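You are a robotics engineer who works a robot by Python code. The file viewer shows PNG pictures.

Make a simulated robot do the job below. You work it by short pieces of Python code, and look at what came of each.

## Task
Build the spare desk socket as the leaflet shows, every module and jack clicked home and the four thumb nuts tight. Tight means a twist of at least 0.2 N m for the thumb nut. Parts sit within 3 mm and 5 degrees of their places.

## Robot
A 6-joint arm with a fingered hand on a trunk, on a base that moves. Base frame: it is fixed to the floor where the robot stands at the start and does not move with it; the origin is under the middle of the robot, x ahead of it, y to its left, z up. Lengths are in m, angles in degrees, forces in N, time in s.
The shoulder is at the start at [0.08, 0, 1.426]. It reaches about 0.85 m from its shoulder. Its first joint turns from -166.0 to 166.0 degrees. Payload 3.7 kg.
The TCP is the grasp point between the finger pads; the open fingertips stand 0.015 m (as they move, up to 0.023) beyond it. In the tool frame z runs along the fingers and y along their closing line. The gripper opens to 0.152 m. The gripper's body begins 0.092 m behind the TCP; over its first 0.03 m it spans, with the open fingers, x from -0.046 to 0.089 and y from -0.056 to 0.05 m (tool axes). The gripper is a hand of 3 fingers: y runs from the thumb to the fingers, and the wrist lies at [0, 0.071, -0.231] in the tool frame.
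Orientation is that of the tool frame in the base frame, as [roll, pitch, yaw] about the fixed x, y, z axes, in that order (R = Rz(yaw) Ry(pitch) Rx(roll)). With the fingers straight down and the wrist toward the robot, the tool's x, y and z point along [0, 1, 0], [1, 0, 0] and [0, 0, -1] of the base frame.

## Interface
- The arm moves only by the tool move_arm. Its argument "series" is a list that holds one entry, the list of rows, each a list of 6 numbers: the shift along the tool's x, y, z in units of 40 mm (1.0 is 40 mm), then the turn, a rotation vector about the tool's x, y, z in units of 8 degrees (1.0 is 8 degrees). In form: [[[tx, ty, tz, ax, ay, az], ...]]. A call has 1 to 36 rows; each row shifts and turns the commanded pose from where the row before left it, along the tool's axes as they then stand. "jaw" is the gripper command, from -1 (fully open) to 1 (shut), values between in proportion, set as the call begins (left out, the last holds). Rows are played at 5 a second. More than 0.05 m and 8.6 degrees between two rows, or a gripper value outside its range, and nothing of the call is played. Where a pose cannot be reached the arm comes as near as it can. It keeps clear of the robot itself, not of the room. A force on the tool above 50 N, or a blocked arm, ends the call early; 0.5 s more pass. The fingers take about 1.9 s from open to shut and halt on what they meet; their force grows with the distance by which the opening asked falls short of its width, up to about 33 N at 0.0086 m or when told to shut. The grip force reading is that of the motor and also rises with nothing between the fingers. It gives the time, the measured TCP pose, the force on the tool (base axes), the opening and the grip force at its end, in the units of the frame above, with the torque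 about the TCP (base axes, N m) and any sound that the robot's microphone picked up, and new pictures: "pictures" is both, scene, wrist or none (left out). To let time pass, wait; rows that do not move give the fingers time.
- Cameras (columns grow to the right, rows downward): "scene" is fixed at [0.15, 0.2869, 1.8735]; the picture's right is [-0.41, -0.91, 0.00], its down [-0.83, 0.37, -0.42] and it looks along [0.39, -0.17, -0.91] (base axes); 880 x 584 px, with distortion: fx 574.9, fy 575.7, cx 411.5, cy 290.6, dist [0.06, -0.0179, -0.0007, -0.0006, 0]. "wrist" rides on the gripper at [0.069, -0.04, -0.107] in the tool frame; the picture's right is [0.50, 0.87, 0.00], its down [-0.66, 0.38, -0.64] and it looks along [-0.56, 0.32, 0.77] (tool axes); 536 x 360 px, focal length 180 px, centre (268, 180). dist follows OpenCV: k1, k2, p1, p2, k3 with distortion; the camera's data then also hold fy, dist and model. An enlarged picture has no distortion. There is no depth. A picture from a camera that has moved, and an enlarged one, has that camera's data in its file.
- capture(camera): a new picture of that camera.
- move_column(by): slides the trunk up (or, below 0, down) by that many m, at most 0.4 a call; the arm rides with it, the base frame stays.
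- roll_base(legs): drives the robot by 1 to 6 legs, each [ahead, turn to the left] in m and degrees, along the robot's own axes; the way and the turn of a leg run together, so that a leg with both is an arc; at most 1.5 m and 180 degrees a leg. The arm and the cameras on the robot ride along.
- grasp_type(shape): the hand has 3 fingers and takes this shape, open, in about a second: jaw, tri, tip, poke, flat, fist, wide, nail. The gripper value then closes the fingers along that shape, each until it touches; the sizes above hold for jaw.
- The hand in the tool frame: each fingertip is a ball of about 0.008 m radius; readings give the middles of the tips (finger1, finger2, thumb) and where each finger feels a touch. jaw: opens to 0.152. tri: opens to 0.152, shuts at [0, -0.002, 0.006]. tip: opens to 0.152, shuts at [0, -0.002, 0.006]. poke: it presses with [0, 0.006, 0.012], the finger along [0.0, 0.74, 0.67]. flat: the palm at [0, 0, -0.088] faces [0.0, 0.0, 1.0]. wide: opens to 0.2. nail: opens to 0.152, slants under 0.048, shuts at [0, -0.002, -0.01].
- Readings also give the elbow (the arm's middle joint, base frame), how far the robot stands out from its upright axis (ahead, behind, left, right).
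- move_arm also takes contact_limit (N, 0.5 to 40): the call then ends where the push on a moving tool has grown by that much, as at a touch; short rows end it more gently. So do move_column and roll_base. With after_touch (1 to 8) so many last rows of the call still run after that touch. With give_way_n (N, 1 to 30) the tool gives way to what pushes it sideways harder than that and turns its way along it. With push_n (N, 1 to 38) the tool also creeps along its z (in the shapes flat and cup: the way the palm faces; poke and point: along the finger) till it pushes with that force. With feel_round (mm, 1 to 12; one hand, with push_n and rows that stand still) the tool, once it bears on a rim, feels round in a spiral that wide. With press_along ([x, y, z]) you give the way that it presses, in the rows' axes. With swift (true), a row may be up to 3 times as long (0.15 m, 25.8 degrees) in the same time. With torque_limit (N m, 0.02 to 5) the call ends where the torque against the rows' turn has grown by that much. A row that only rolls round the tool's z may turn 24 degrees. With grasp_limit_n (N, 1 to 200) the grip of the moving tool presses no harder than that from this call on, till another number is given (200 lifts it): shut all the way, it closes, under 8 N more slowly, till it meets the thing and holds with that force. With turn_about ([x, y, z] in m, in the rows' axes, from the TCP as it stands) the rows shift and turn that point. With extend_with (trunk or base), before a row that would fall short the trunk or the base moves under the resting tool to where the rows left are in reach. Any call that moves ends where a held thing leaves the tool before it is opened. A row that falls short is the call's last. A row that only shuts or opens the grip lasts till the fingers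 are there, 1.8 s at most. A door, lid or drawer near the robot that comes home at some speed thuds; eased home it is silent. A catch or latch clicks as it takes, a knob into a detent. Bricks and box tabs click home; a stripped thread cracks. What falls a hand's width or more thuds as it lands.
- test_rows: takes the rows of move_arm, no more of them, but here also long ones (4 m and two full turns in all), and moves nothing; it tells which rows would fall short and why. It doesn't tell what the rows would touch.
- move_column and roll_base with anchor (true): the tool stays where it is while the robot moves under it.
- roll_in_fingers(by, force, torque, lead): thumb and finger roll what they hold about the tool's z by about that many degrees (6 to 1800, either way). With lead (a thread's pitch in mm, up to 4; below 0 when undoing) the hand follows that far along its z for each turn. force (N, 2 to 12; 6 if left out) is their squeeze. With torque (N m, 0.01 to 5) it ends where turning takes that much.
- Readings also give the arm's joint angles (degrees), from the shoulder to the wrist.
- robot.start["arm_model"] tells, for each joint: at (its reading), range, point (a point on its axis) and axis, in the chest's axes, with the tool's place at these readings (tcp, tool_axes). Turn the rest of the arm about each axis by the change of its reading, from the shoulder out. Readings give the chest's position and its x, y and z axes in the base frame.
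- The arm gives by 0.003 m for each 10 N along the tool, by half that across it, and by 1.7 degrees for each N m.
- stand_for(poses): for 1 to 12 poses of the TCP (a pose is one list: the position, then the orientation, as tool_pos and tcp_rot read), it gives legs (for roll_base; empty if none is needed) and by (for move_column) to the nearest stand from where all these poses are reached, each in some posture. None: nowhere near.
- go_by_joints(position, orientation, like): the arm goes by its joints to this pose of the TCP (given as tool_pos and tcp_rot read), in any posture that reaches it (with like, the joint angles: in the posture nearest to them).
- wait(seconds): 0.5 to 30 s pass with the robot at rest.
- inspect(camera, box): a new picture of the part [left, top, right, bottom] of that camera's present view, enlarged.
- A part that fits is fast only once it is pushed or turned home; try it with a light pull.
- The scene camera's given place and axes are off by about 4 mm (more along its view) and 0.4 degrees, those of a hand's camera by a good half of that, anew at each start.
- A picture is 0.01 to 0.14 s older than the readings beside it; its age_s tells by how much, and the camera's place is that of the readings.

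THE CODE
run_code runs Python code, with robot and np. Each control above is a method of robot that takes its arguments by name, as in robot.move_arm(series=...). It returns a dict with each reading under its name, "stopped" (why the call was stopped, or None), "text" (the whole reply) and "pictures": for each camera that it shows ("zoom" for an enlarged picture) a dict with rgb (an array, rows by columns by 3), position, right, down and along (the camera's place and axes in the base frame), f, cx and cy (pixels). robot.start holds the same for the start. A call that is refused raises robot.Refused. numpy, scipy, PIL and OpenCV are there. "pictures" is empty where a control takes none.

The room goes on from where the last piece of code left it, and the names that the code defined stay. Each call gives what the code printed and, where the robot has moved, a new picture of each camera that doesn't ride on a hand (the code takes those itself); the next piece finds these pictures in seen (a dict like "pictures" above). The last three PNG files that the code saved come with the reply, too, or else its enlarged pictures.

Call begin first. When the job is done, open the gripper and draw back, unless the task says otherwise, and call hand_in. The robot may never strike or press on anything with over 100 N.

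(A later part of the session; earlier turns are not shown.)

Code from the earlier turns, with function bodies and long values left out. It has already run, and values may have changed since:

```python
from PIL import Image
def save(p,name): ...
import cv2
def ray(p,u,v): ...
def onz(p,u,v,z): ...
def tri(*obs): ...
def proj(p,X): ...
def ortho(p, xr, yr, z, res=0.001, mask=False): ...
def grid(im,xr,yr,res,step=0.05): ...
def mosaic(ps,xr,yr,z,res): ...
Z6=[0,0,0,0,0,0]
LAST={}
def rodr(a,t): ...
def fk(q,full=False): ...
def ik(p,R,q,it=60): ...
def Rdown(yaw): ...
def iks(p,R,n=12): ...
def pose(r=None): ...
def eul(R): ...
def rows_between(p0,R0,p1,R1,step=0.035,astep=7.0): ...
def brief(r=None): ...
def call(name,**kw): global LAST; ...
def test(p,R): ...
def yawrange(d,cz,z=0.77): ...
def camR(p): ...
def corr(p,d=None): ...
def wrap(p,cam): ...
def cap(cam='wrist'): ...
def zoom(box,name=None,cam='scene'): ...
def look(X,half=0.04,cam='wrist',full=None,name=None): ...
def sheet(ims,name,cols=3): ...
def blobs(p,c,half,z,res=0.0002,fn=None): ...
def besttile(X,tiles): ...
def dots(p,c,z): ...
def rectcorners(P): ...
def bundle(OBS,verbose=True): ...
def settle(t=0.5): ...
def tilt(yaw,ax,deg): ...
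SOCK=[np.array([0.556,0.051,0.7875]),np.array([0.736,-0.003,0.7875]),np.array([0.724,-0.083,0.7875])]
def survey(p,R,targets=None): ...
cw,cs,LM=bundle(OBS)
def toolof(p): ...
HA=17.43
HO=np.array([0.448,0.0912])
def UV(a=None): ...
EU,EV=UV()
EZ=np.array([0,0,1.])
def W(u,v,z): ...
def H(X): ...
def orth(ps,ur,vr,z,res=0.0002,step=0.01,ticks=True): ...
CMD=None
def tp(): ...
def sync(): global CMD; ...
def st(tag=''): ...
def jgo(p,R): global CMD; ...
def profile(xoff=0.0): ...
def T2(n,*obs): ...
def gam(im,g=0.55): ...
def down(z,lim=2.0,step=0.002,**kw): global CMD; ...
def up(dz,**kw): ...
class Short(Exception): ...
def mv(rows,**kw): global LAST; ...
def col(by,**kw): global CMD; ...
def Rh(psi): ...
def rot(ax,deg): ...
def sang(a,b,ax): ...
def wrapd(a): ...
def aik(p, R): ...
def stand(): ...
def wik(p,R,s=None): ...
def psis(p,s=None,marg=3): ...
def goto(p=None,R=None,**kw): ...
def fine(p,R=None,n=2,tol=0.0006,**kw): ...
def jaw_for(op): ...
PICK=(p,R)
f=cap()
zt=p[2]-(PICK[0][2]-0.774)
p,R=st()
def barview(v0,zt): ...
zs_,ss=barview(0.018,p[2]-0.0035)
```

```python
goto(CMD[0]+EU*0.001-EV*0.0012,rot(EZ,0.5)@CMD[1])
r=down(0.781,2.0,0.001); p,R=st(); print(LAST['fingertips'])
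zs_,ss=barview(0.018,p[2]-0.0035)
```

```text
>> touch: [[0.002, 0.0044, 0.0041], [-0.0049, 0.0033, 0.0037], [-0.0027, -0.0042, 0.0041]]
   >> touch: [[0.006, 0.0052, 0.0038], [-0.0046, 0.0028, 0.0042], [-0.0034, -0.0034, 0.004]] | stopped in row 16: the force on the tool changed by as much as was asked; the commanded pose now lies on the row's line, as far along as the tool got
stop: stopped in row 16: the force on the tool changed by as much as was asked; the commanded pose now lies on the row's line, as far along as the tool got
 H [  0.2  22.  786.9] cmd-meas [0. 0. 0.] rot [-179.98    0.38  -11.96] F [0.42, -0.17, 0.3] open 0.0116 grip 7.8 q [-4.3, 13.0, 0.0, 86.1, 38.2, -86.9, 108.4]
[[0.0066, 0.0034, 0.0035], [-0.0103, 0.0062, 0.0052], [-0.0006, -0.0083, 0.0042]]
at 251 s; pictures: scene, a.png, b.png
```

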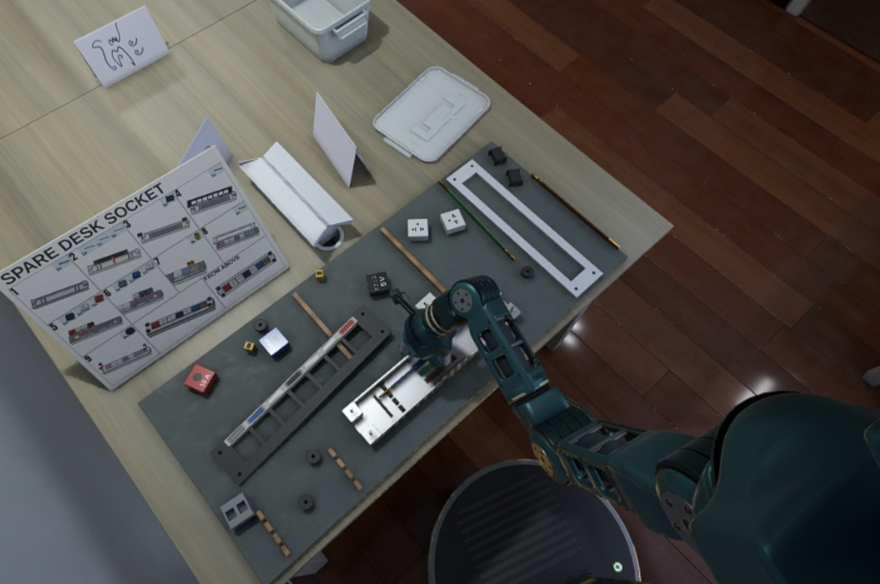

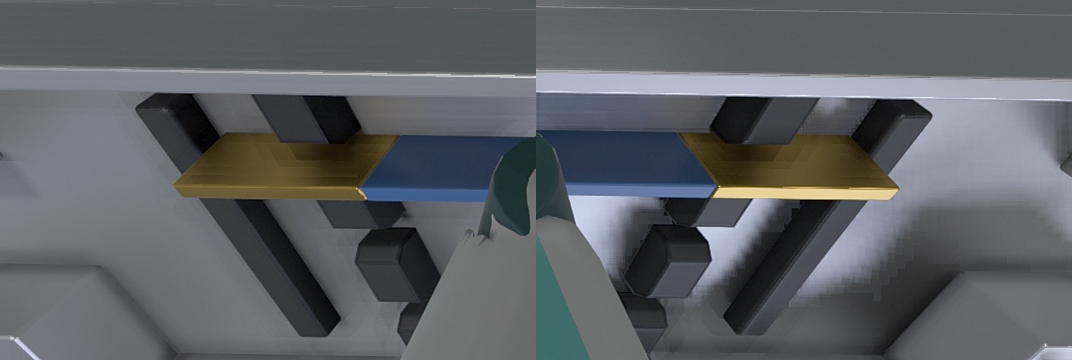

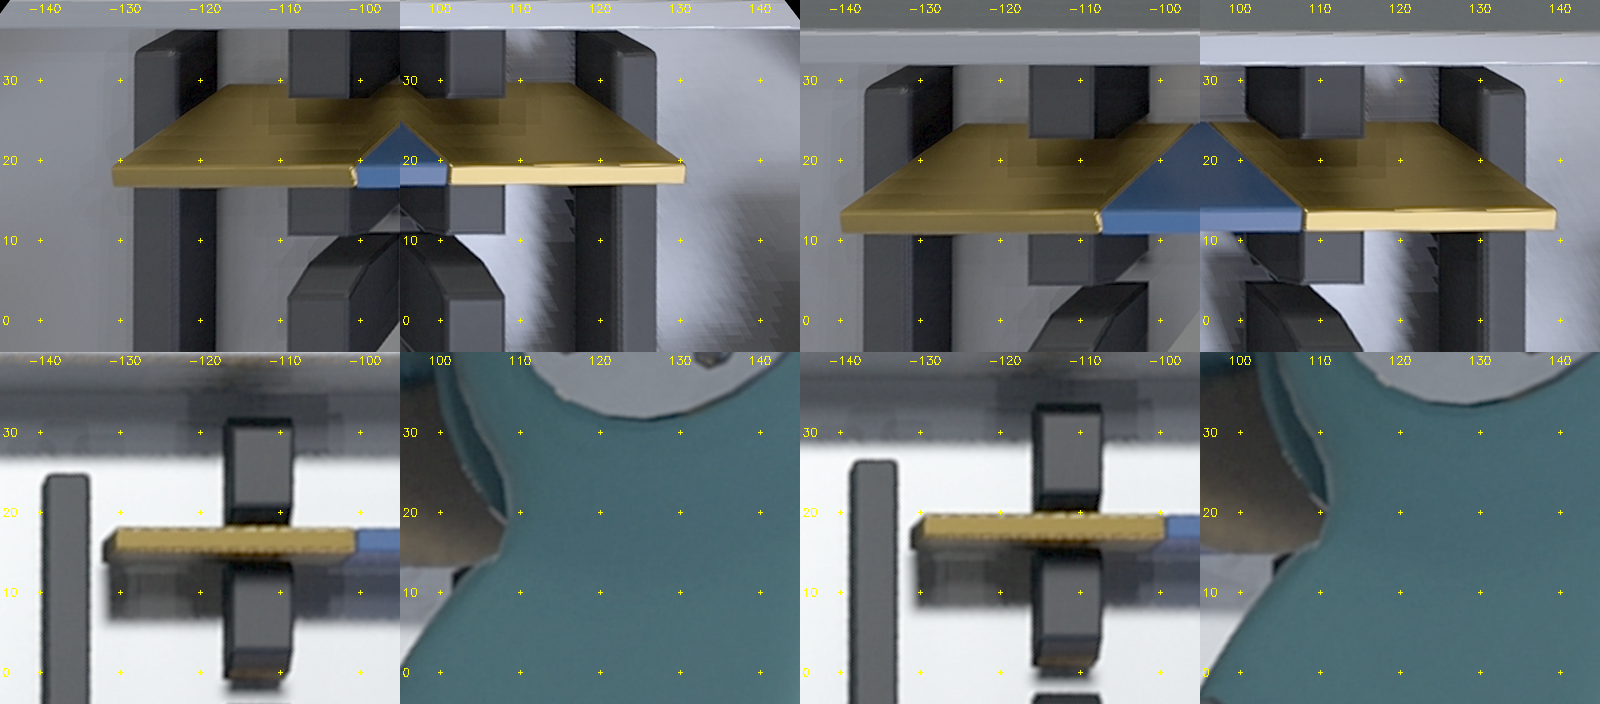

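```python
mv([Z6]*2,jaw=1,grasp_limit_n=2)
mv([Z6]*3,jaw=jaw_for(0.008)); print(LAST['fingertips'],LAST['ft_force'])
goto(CMD[0]+[0,0,0.02],step=0.002); print(LAST['fingertips'],LAST['ft_force'])
settle(); p,R=st()
zs_,ss=barview(0.018,0.780)
```

```text
>> touch: [[0.0111, 0.0069, 0.0018], [-0.0047, 0.0028, 0.0058], [-0.0053, -0.006, 0.0043]]
   >> touch: [[0.013, 0.0085, 0.002], [-0.0047, 0.0035, 0.0046], [-0.0073, -0.0063, 0.0071]]
[[0.0077, 0.0035, 0.0033], [-0.0109, 0.0061, 0.0057], [-0.0003, -0.0113, 0.0047]] [-0.7, 0.4, 1.4]
   >> stopped in row 5: the held thing left the tool; the commanded pose is now the measured one
STOPPED stopped in row 5: the held thing left the tool; the commanded pose is now the measured one
[[0.0115, 0.0061, 0.0057], [-0.0109, 0.0061, 0.0057], [-0.0002, -0.0119, 0.0066]] [-1.1, 0.2, 0.4]
 H [ -1.3  21.8 792.9] cmd-meas [-0.  0. -0.] rot [179.9    0.36 -11.96] F [-0.27, -0.12, 0.01] open 0.0072 grip 0.1 q [-4.4, 13.1, 0.0, 87.6, 38.2, -88.2, 109.5]
at 256 s; pictures: scene, a.png, b.png
```

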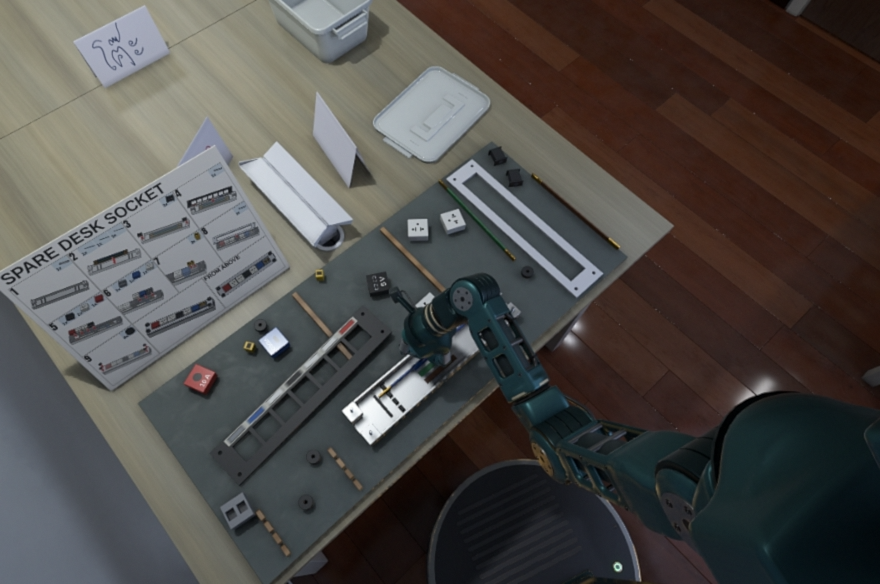

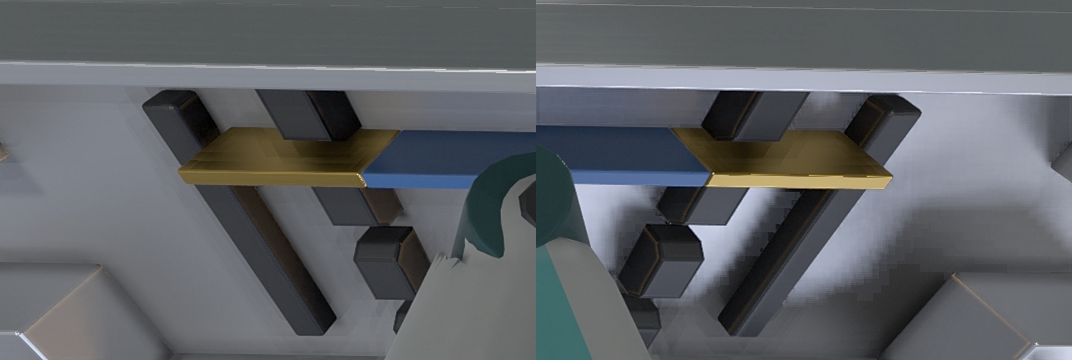

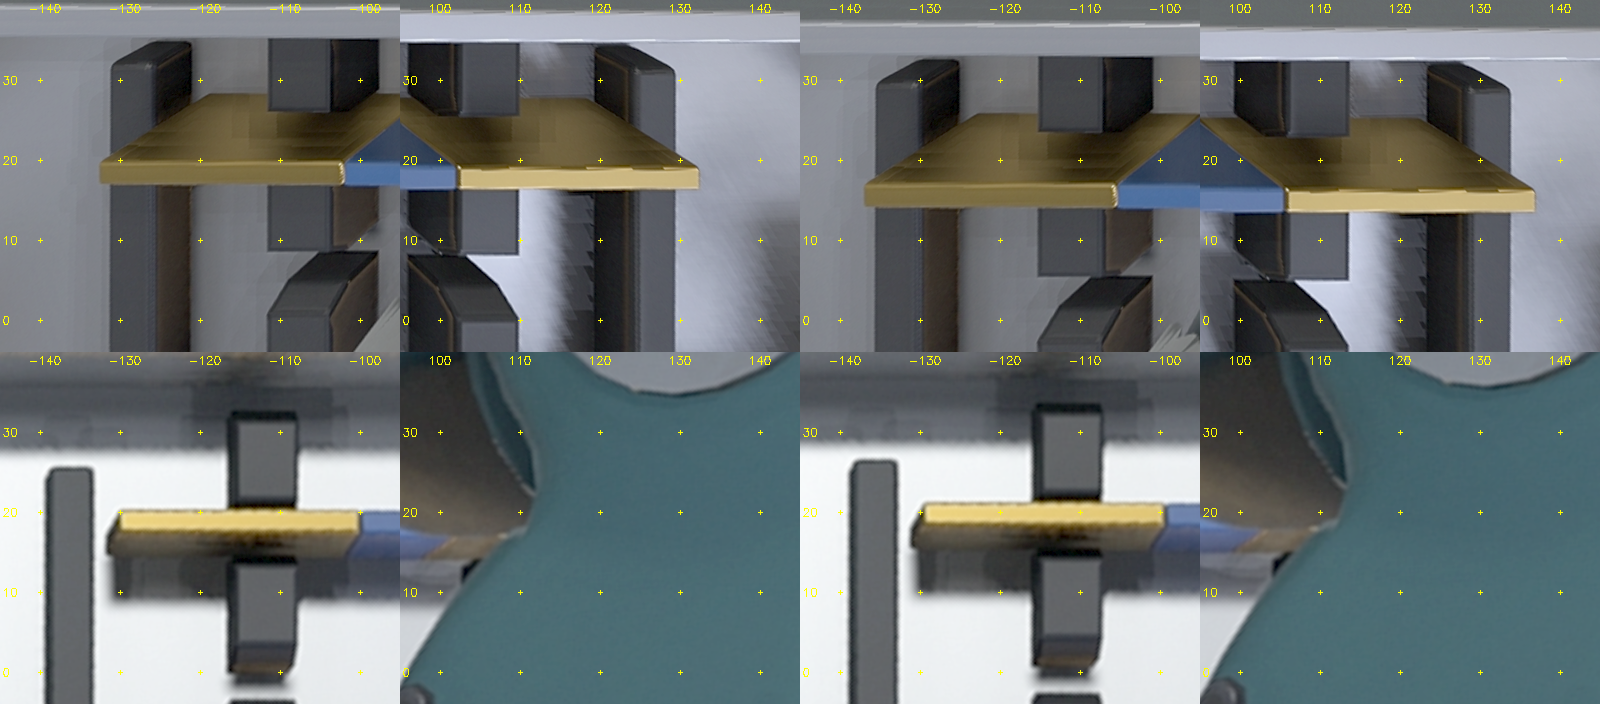

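```python
def press(lim,dz=0.02,step=0.001):
    r=down(CMD[0][2]-dz,lim,step); settle(); p,R=sync()
    print('press',lim,(H(p)*1e3).round(1),LAST.get('mean force'),LAST.get('touch'),LAST.get('sound'))
    return p
goto(W(0,0.0195,0.808),Rh(60))
mv([Z6]*3,jaw=0.99,grasp_limit_n=8)
press(1.5)
press(8,0.006,0.0005)
up(0.012,step=0.004); settle(); st()
zs_,ss=barview(0.018,0.782)
```

```text
>> stopped in row 14: the force on the tool changed by as much as was asked; the commanded pose now lies on the row's line, as far along as the tool got
stop: stopped in row 14: the force on the tool changed by as much as was asked; the commanded pose now lies on the row's line, as far along as the tool got
press 1.5 [  0.7  19.  797.9] [0.61, -0.26, 0.76] None None
   >> stopped in row 10: the force on the tool changed by as much as was asked; the commanded pose now lies on the row's line, as far along as the tool got
stop: stopped in row 10: the force on the tool changed by as much as was asked; the commanded pose now lies on the row's line, as far along as the tool got
press 8 [  2.2  18.8 797.8] [0.49, 0.44, 2.05] None None
 H [ -0.5  17.6 808.1] cmd-meas [2.6 1.1 1.7] rot [-179.95   -0.11  -12.38] F [-0.14, -0.12, 0.0] open 0.0 grip 7.9 q [-4.3, 12.4, 0.0, 92.0, 38.0, -90.5, 111.7]
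at 267 s; pictures: scene, a.png, b.png
```

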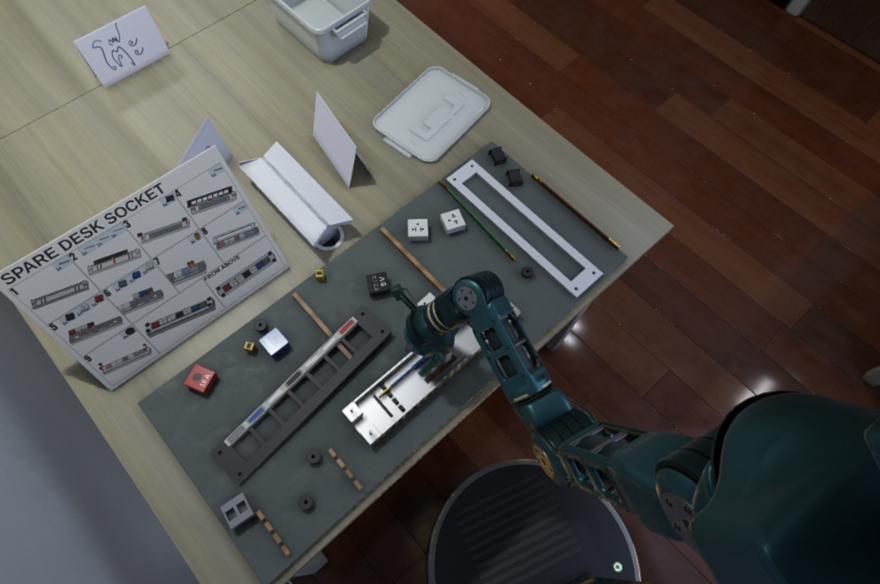

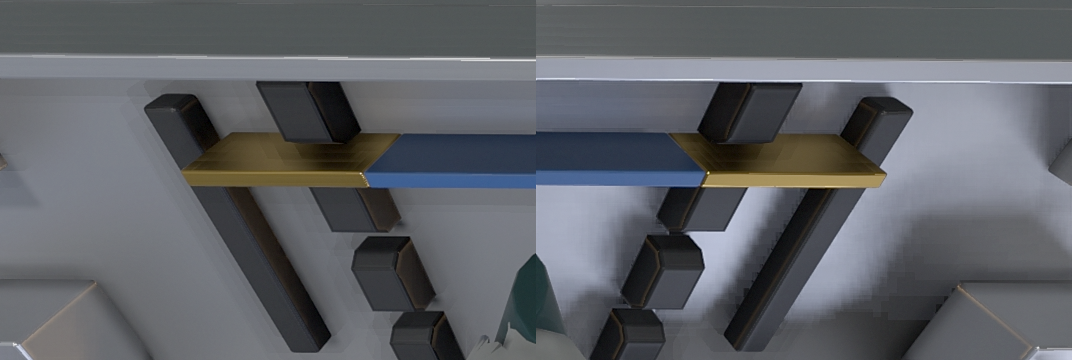

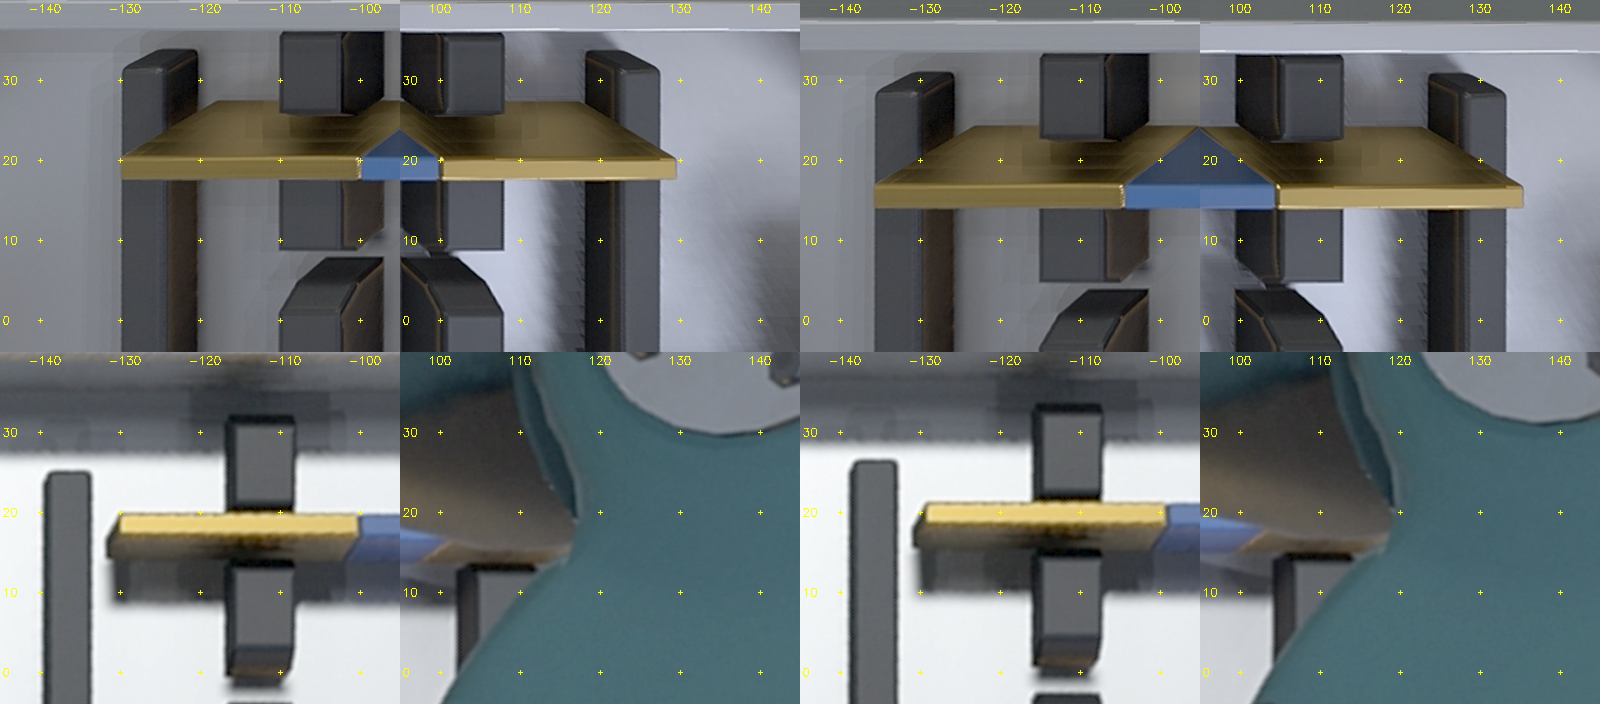

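```python
up(0.08); goto(W(0,0.0,0.95),Rh(35),jaw=0.7)
def base_to(u,v,rel=0.0,back=False):
    x,y,h=LAST['robot x, y, heading'];T=W(u,v,0);d=T[:2]-[x,y];L=np.linalg.norm(d)
    a=np.degrees(np.arctan2(d[1],d[0]))
    if back: a+=180;L=-L
    legs=[[0,float(wrapd(a-h))],[float(L),0],[0,float(wrapd(HA+rel-a))]]
    print(legs)
    r=call('roll_base',legs=legs); print(r['stopped'],r['robot x, y, heading'],H(np.r_[r['robot x, y, heading'][:2],0]))
    settle(); sync(); return r
r=base_to(0.16,-0.31); print(r['text']); print({k:v for k,v in r['pictures']['scene'].items() if k!='rgb'})
```

```text
[[0, -37.01161489655962], [0.2556757543625364, 0], [0, 54.44161489655963]]
None [0.2087, -0.1563, 17.0] [ 0.16445568 -0.30244846  0.        ]
clock: 274.8
tool_pos: [0.6088, 0.0618, 0.9499]
tcp_rot: [-180.0, 0.1, -20.9]
ft_force: [0.3, 0.6, -0.1]
ft_torque: [-0.06, -0.04, 0.02]
opening: 0.0236
grip_force: 0.0
shape: tip
fingertips: [[0.0171, 0.0101, 0.0058], [-0.0174, 0.0091, 0.0064], [0.0003, -0.0201, 0.0058]]
joint angles: [-6.5, 14.9, 0.0, 121.6, 28.5, -104.3, 149.3]
elbow: [0.3937, -0.0848, 1.0135]
trunk travel left (down, up): [-0.696, 0.144]
robot x, y, heading: [0.2087, -0.1563, 17.0]
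stands out: [0.558, 0.268, 0.304, 0.304]
chest position: [0.2049, -0.1551, 1.3357]
chest axes: [[0.9582, 0.286, 0.0], [-0.286, 0.9582, -0.0003], [-0.0001, 0.0003, 1.0]]
{'position': array([0.15  , 0.2869, 1.8735]), 'right': array([-0.4061, -0.9138,  0.    ]), 'down': array([-0.8285,  0.3682, -0.4218]), 'along': array([ 0.3854, -0.1713, -0.9067]), 'f': 574.9, 'cx': 411.5, 'cy': 290.6, 'fy': 575.7, 'dist': array([ 0.06  , -0.0179, -0.0007, -0.0006,  0.    ]), 'model': 'radial', 'age_s': 0.106}
at 275 s; pictures: scene
```

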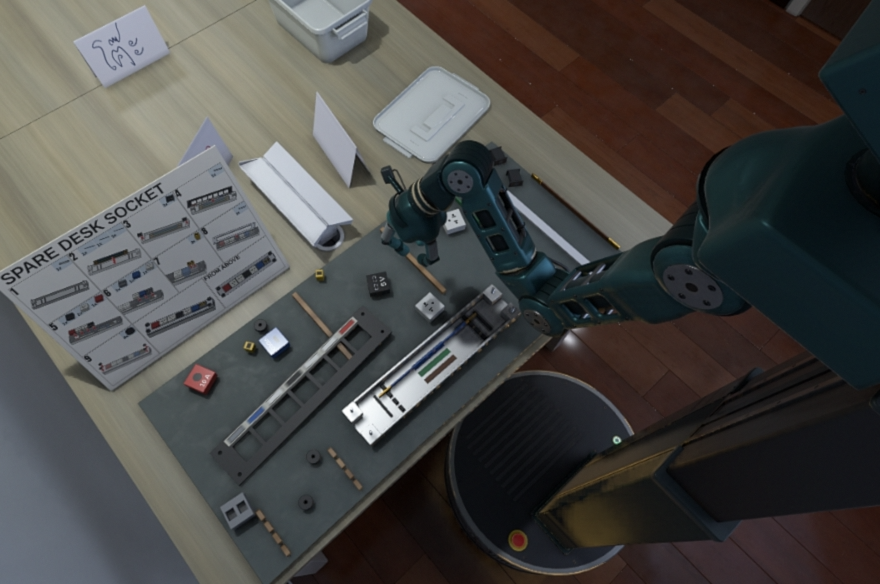

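```python
def stand():
    c=LAST['chest position'];a=LAST['chest axes'][0];return (c[0],c[1],np.degrees(np.arctan2(a[1],a[0])),c[2])
def check_map():
    f=cap()
    for k,s in enumerate(SOCK):
        z=look(s,0.03,full=f)
        if z is None: continue
        d=dots(z,s,0.786)
        if d: print(k,((H(np.mean(d,0))-H(np.mean([LM['s',k,j] for j in range(3)],0)))*1e3).round(1))
goto(W(0.14,0.14,0.88),Rh(40)); settle(); check_map()
for cz in (1.40,1.335,1.28):
    s=stand()[:3]+(cz,)
    print(cz)
    for n,(u,v) in dict(brown=(0.474,0.053),green=(0.295,0.185),g1=(0.452,0.272),g2=(0.44,0.203),cover=(0.358,0.105),mid=(0,0),L=(-0.187,0),R=(0.187,0)).items():
        print('   ',n,psis(W(u,v,0.777),s),psis(W(u,v,0.84),s))
```

```text
1.4
    brown [[-172, -56], [-40, 76]] [[-172, -58], [-40, 76]]
    green [[-128, -26], [-10, 92]] [[-154, -26], [-8, 118]]
    g1 [] [[-48, -36], [-24, -12]]
    g2 [[-76, -40], [-26, 10]] [[-116, -42], [-24, 52]]
    cover [[-180, -38], [-24, 178]] [[-142, -40], [-22, 82]]
    mid [[-86, 28], [42, 156]] [[-62, 28], [44, 134]]
    L [[-180, -176], [-70, 50], [64, 178]] [[-180, -180], [-66, 48], [66, 178]]
    R [[-122, -12], [0, 110]] [[-100, -14], [2, 88]]
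1.335
    brown [[-170, -58], [-40, 74]] [[-144, -58], [-38, 48]]
    green [[-150, -26], [-8, 116]] [[-118, -28], [-8, 82]]
    g1 [[-50, -36], [-24, -10]] [[-92, -38], [-22, 30]]
    g2 [[-118, -42], [-24, 52]] [[-148, -42], [-24, 82]]
    cover [[-142, -40], [-22, 80]] [[-122, -40], [-20, 60]]
    mid [[-62, 28], [44, 132]] [[-44, 26], [46, 116]]
    L [[-64, 48], [66, 178]] [[-40, 46], [68, 154]]
    R [[-100, -14], [2, 88]] [[-82, -14], [2, 70]]
1.28
    brown [[-146, -58], [-38, 50]] [[-130, -60], [-36, 34]]
    green [[-120, -28], [-8, 84]] [[-102, -30], [-6, 66]]
    g1 [[-88, -38], [-22, 28]] [[-110, -40], [-20, 50]]
    g2 [[-144, -42], [-24, 78]] [[-142, -44], [-22, 76]]
    cover [[-124, -40], [-20, 62]] [[-106, -42], [-18, 46]]
    mid [[-46, 26], [46, 118]] [[-28, 24], [48, 100]]
    L [[-42, 46], [68, 156]] [[-24, 46], [70, 138]]
    R [[-84, -14], [2, 72]] [[-66, -22], [10, 54]]
at 277 s; pictures: scene, 503_zoom.png
```

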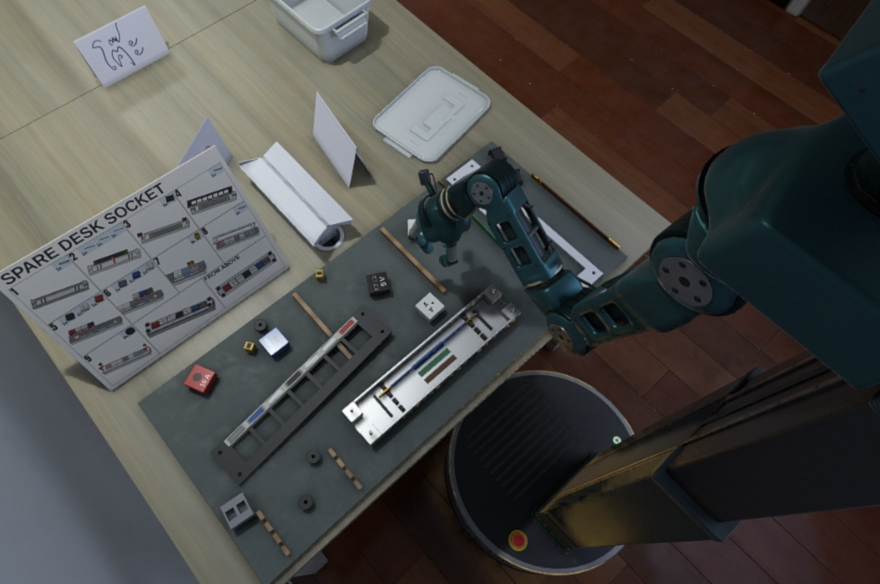

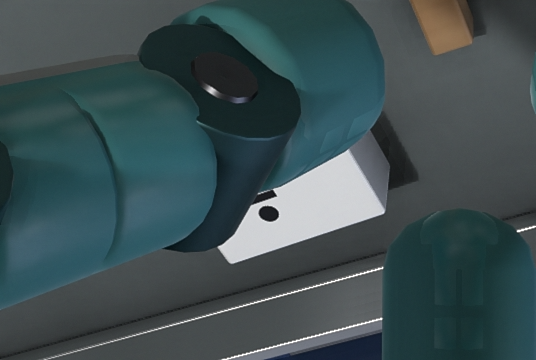

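```python
goto(W(0.30,0.10,0.93),Rh(20),jaw=-1)
jgo(W(0.38,0.08,0.92),Rh(-85)); settle(); st(); check_map()
goto(W(0.47,0.05,0.86),Rh(-120)); settle(); st()
f=cap(); zs_=[look(W(0.474,v,0.772),0.04,full=f) for v in (-0.06,0.17)]
sheet([f]+zs_,'a.png',3)
Image.fromarray(np.ascontiguousarray(gam(orth([f]+zs_,(0.42,0.53),(-0.10,0.21),0.774,0.0003),0.7))).save('b.png'); print(H(f['position']))
```

```text
H [380.   80.2 919.1] cmd-meas [-0.  -0.2  0.9] rot [ 179.89    0.13 -157.75] F [-0.12, 0.39, 0.51] open 0.1516 grip 0.1 q [25.1, 12.7, 0.0, 117.0, -34.6, -103.6, -137.0]
1 [-1.7 -0.9  0.1]
2 [-1.8 -0.8 -0.2]
 H [470.9  48.7 859.4] cmd-meas [-0.9  1.3  0.6] rot [-179.77   -0.06  167.32] F [0.02, -0.08, 0.09] open 0.1516 grip 0.1 q [37.3, 18.3, 0.0, 94.5, -40.9, -102.3, -111.0]
[ 0.46980894 -0.03033738  0.96593927]
at 287 s; pictures: scene, a.png, b.png
```

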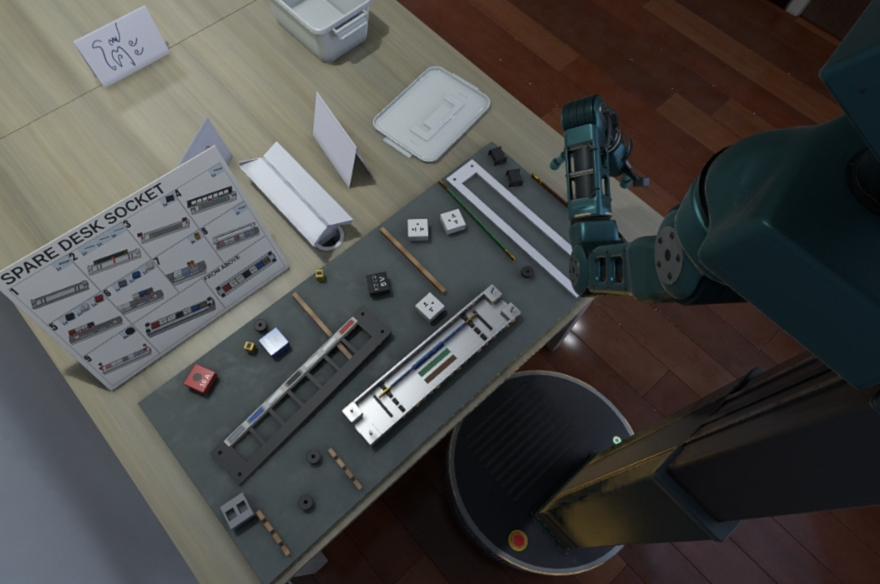

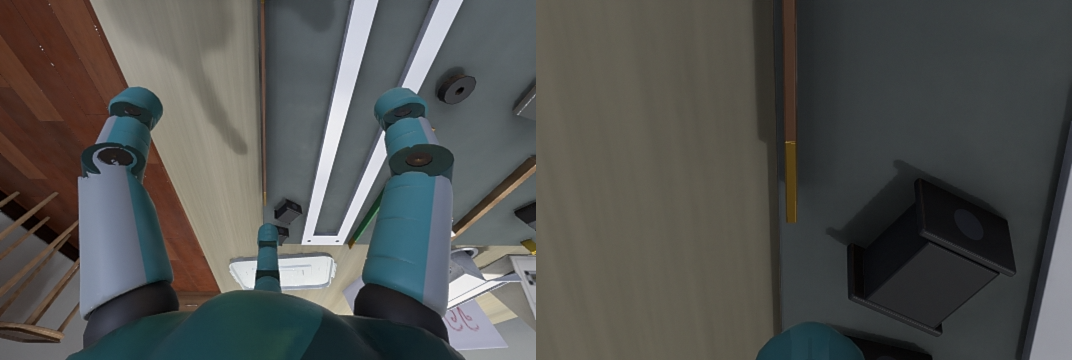

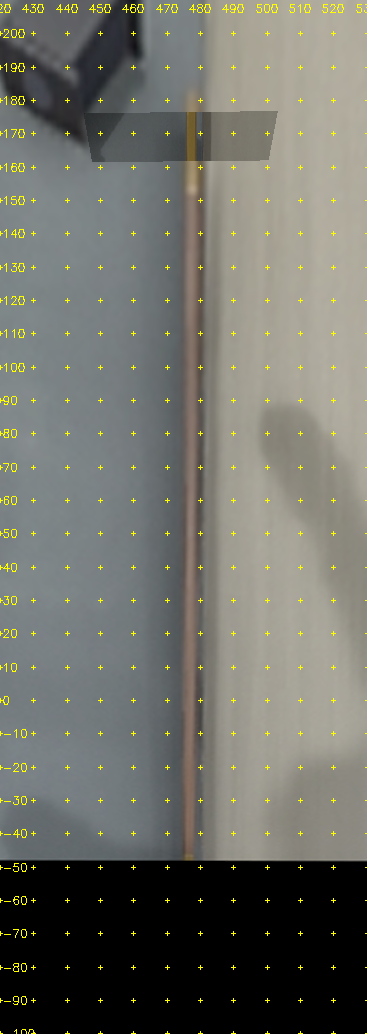

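```python
def orth(ps,ur,vr,z,res=0.0002,step=0.01,ticks=True):
    if isinstance(ps,dict): ps=[ps]
    us=np.arange(ur[0],ur[1]-1e-9,res);vs=np.arange(vr[1],vr[0]+1e-9,-res)
    V,U=np.meshgrid(vs,us,indexing='ij')
    P=np.r_[HO,0]+U[...,None]*EU+V[...,None]*EV+z*EZ
    best=None;out=np.zeros(U.shape+(3,),np.uint8)
    for p in ps:
        if p is None: continue
        uv=proj(p,P).astype(np.float32);im=cv2.remap(p['rgb'],uv[...,0],uv[...,1],cv2.INTER_CUBIC)
        h,w_=p['rgb'].shape[:2];m=np.minimum(np.minimum(uv[...,0],w_-1-uv[...,0]),np.minimum(uv[...,1],h-1-uv[...,1]))
        m=np.where((m>1)&((P-p['position'])@p['along']>0),m+1000*(p['f']>1.3*(180 if p['cam']=='wrist' else 575)),-1)
        if best is None: best=np.full(m.shape,0.)
        k=m>best;out[k]=im[k];best=np.maximum(best,m)
    out=np.ascontiguousarray(out)
    if ticks:
        U_=np.arange(np.ceil(ur[0]/step-1e-6)*step,ur[1],step);V_=np.arange(np.ceil(vr[0]/step-1e-6)*step,vr[1],step)
        for u in U_:
            c=int(round((u-ur[0])/res));cv2.putText(out,'%d'%round(u*1e3),(c-12,12),0,0.38,(255,255,0),1)
            for v in V_: cv2.drawMarker(out,(c,int(round((vr[1]-v)/res))),(255,255,0),cv2.MARKER_CROSS,5,1)
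        for v in V_: cv2.putText(out,'%d'%round(v*1e3),(2,int(round((vr[1]-v)/res))+4),0,0.38,(255,255,0),1)
    return out
_mv=mv
def mv(rows,**kw):
    global LAST
    r=robot.move_arm(series=[[list(map(float,x)) for x in rows]],**kw); LAST=r
    ex=[l for l in r['text'].split('\n') if not l.startswith(('clock','tool_pos','tcp_rot','ft_','mean force','opening','grip_force','shape','fingertips','joint','elbow','trunk travel','robot x','stands out','chest','touch','stopped in'))]
    if ex: print('   >>',' | '.join(ex))
    if 'out of reach' in r['text']:
        settle(); sync(); raise Short()
    return r
def T(p,X):
    # point in the tool frame of picture p (mm)
    a,R=toolof(p);return R.T@(np.asarray(X)-a)*1e3
goto(W(0.4745,0.053,0.82),Rh(-90.2),jaw=jaw_for(0.02))
fine(W(0.4745,0.053,0.797),Rh(-90.2)); p,R=st()
f=cap(); zs_=[look(W(0.477,v,0.772),0.03,full=f) for v in (0.0,0.053,0.16)]
sheet([f]+zs_,'a.png',4)
Image.fromarray(np.ascontiguousarray(gam(orth([f]+zs_,(0.44,0.51),(-0.06,0.20),0.774,0.00025),0.7))).save('b.png')
```

```text
H [473.9  53.1 798.1] cmd-meas [0. 0. 0.] rot [-179.93   -0.1  -162.91] F [-0.07, -0.37, -0.46] open 0.0196 grip 0.1 q [39.7, 11.9, 0.0, 90.0, -30.6, -75.7, -129.6]
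at 291 s; pictures: scene, b.png
```

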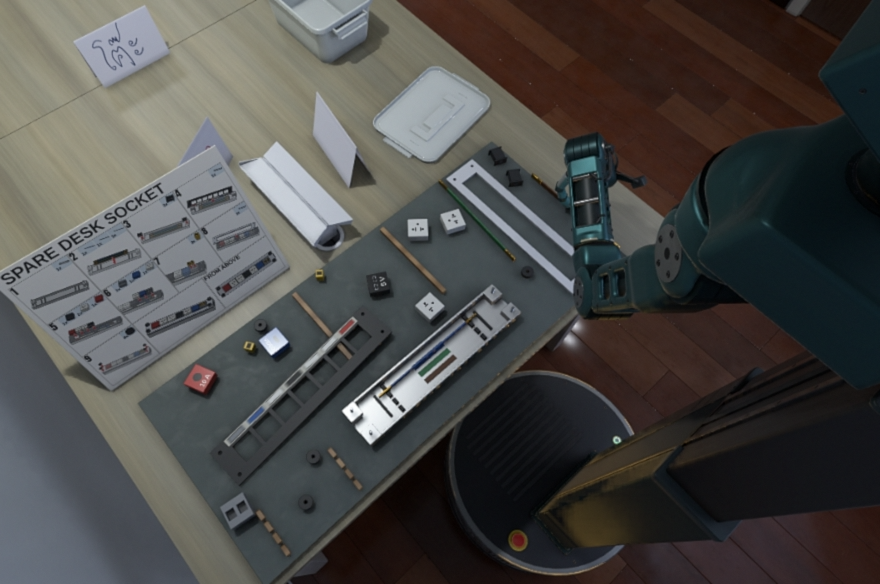

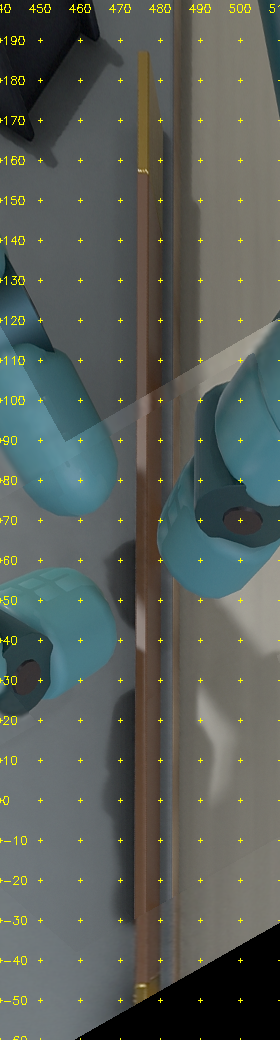

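```python
goto(CMD[0]+EV*0.001+[0,0,-0.0198],step=0.002,contact_limit=2); settle(); st()
mv([Z6]*2,jaw=jaw_for(0.012),grasp_limit_n=8)
r=mv([Z6]*4,jaw=1,grasp_limit_n=8); settle(); p,R=st(); print(LAST['fingertips'],LAST.get('touch'))
up(0.07,step=0.008); settle(1.0); p,R=st(); print(LAST.get('touch'))
goto(W(0.25,0.03,0.85),Rh(-45),step=0.025,astep=4)
goto(W(0.0,-0.0205,0.84),Rh(0),step=0.025,astep=4)
fine(W(0.0,-0.0205,0.801),Rh(0),step=0.01); p,R=st(); print(LAST.get('touch'))
def barview2(v0,zt):
    f=cap(); zs_=[look(W(u,v0,0.79),0.03,full=f) for u in (-0.118,0.085)]
    s=cap('scene'); ss=[look(W(u,v0,0.78),0.03,cam='scene',full=s) for u in (-0.118,0.118)]
    sheet([f]+[gam(z['rgb'],0.7) for z in zs_ if z],'a.png',3)
    ims=[]
    for P,u1 in ((zs_,0.07),(ss,0.095)):
        for z in (zt,0.776):
            ims+=[gam(orth(P[:1],(-0.145,-0.095),(v0-0.022,v0+0.022),z,0.000125),0.6),gam(orth(P[1:],(u1,u1+0.05),(v0-0.022,v0+0.022),z,0.000125),0.6)]
    sheet(ims,'b.png',4)
    return zs_,ss
zs_,ss=barview2(-0.018,p[2]-0.0035)
```

```text
H [474.9  55.1 777.9] cmd-meas [-1.1 -1.   0.4] rot [-179.95   -0.02 -162.91] F [-0.48, 0.49, -0.22] open 0.0196 grip 0.0 q [39.5, 11.9, 0.0, 85.9, -31.3, -72.2, -127.2]
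 H [474.8  55.1 777.8] cmd-meas [-0.9 -0.9  0.5] rot [-179.96   -0.02 -162.91] F [-0.21, 0.35, 0.37] open 0.0113 grip 7.7 q [39.5, 11.9, 0.0, 85.8, -31.3, -72.2, -127.2]
[[0.0074, 0.0034, 0.0031], [-0.0076, 0.0046, 0.003], [-0.0004, -0.0128, 0.0053]] [[0.0041, -0.0001, 0.0057], [-0.0043, -0.0005, 0.004], [0.0001, -0.0059, 0.0048]]
 H [472.7  52.8 847.1] cmd-meas [1.2 1.3 1.2] rot [-179.9    -0.08 -162.75] F [0.16, 0.03, -0.55] open 0.0112 grip 8.4 q [39.5, 13.3, 0.0, 99.1, -29.8, -84.9, -134.8]
[[0.0039, 0.0008, 0.0055], [-0.0043, 0.0, 0.0039], [0.0001, -0.0072, 0.0045]]
 H [ -0.3 -20.7 801. ] cmd-meas [0. 0. 0.] rot [179.92  -0.   -72.56] F [-0.28, -0.04, -0.51] open 0.0086 grip 7.6 q [-51.8, -14.0, 0.0, 119.5, -30.6, -79.3, -130.4]
[[0.0031, 0.0006, 0.0046], [-0.0038, 0.0011, 0.0048], [0.0008, -0.005, 0.0061]]
at 309 s; pictures: scene, a.png, b.png
```

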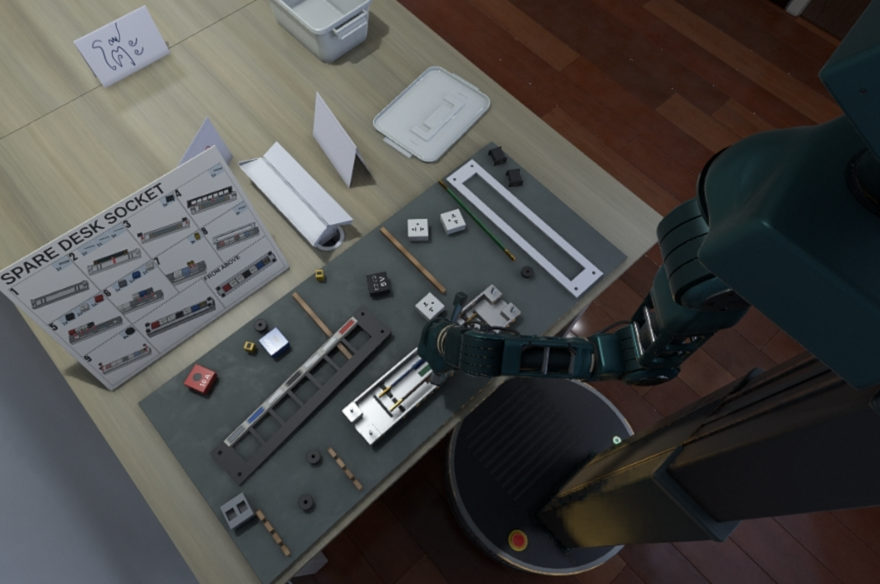

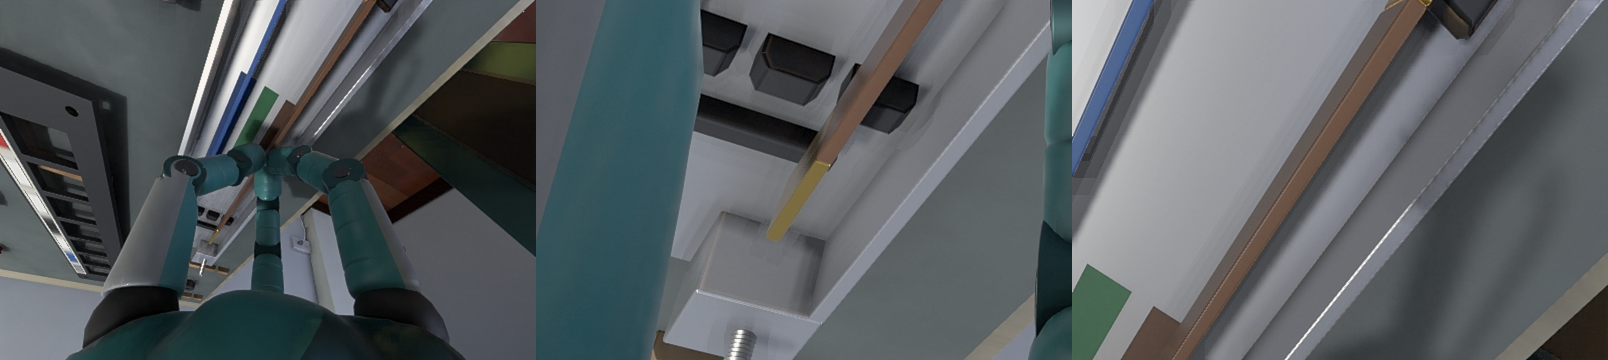

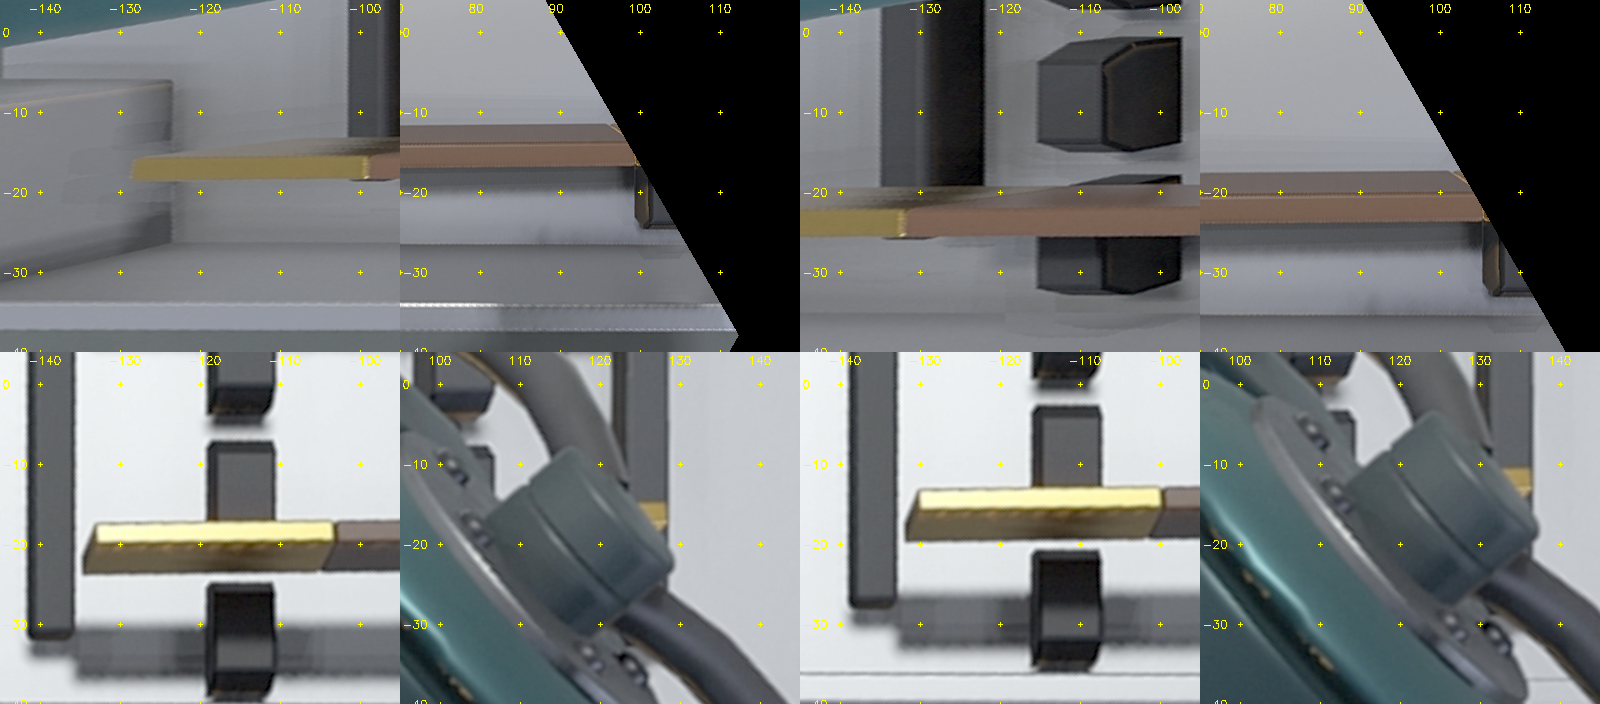

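```python
goto(CMD[0]+EU*0.0018-EV*0.0005,rot(EZ,-0.5)@CMD[1])
r=down(0.783,2.0,0.001); p,R=st(); print(LAST['fingertips'],LAST.get('touch'))
zs_,ss=barview2(-0.018,p[2]-0.0035)
```

```text
stop: stopped in row 15: the force on the tool changed by as much as was asked; the commanded pose now lies on the row's line, as far along as the tool got
 H [  2.8 -19.8 791.5] cmd-meas [0. 0. 0.] rot [-179.94   -0.01  -72.52] F [0.03, 0.06, 0.52] open 0.0087 grip 7.9 q [-51.3, -14.6, 0.0, 117.6, -30.7, -77.0, -129.6]
[[0.0074, 0.0041, 0.003], [-0.007, 0.0036, 0.0043], [0.0003, -0.0109, 0.0044]] [[0.004, -0.0001, 0.0052], None, [0.0001, -0.0051, 0.0058]]
at 313 s; pictures: scene, a.png, b.png
```

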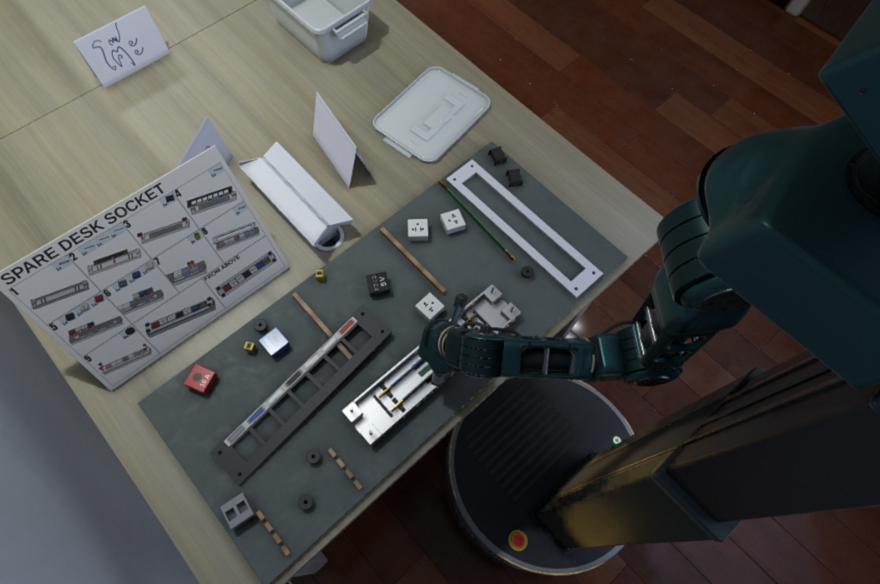

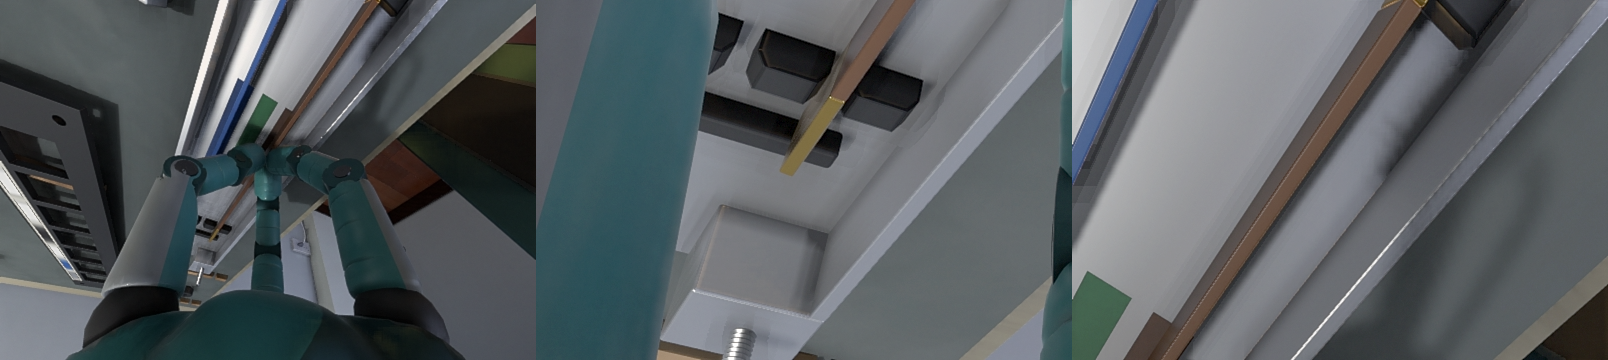

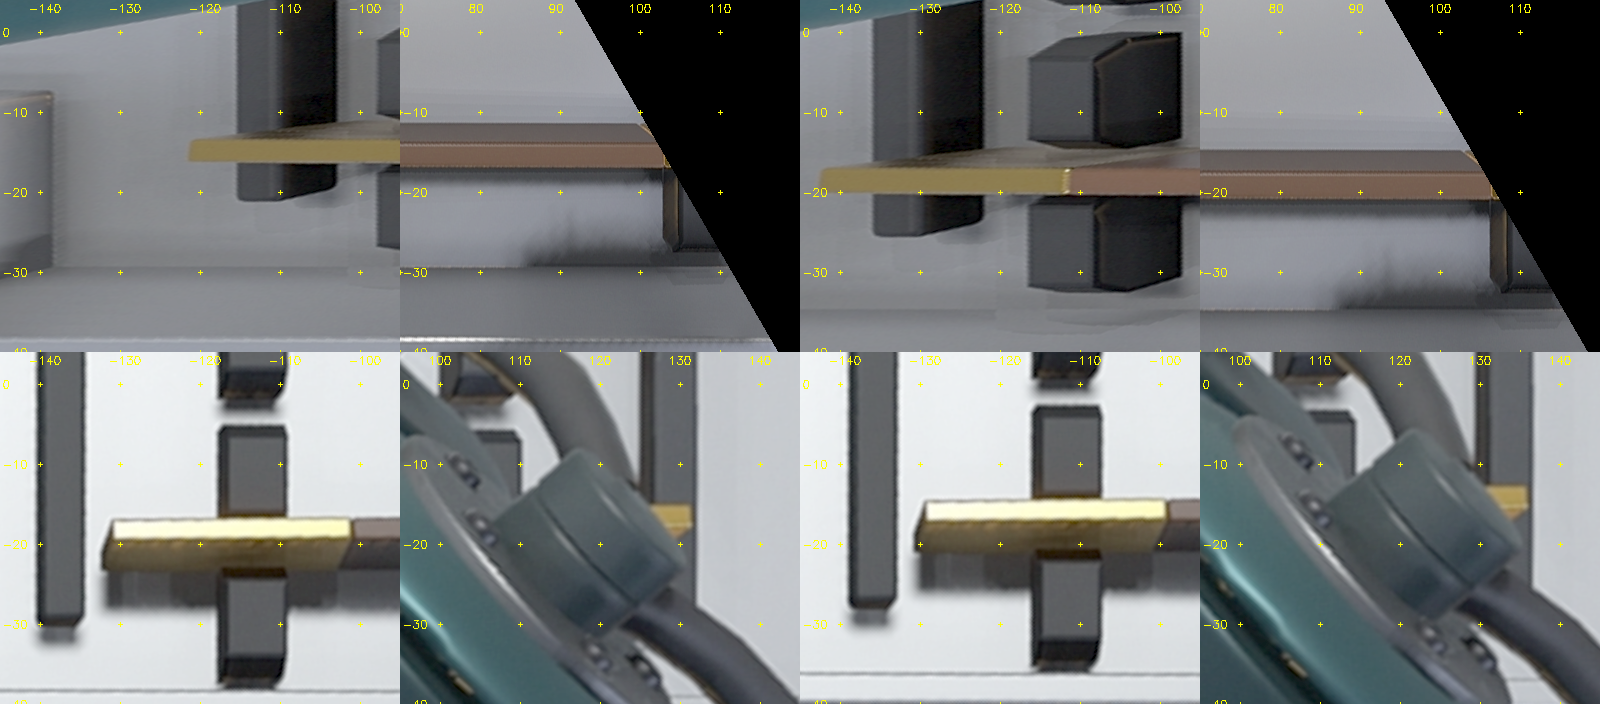

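```python
r=down(0.786,4.0,0.0007); p,R=st(); print(LAST['fingertips'],LAST.get('touch'))
zs_,ss=barview2(-0.018,0.782)
```

```text
stop: stopped in row 4: the force on the tool changed by as much as was asked; the commanded pose now lies on the row's line, as far along as the tool got
 H [  2.8 -20.  791.3] cmd-meas [0. 0. 0.] rot [-179.92   -0.01  -72.52] F [0.03, 0.19, 1.66] open 0.0092 grip 7.6 q [-51.3, -14.6, 0.0, 117.6, -30.7, -76.9, -129.5]
[[0.0053, 0.0043, 0.0031], [-0.007, 0.0036, 0.0043], [0.0003, -0.0109, 0.0044]] [[0.0043, -0.0005, 0.0052], [-0.0026, 0.0013, 0.0037], [-0.0008, -0.0045, 0.005]]
at 315 s; pictures: scene, a.png, b.png
```

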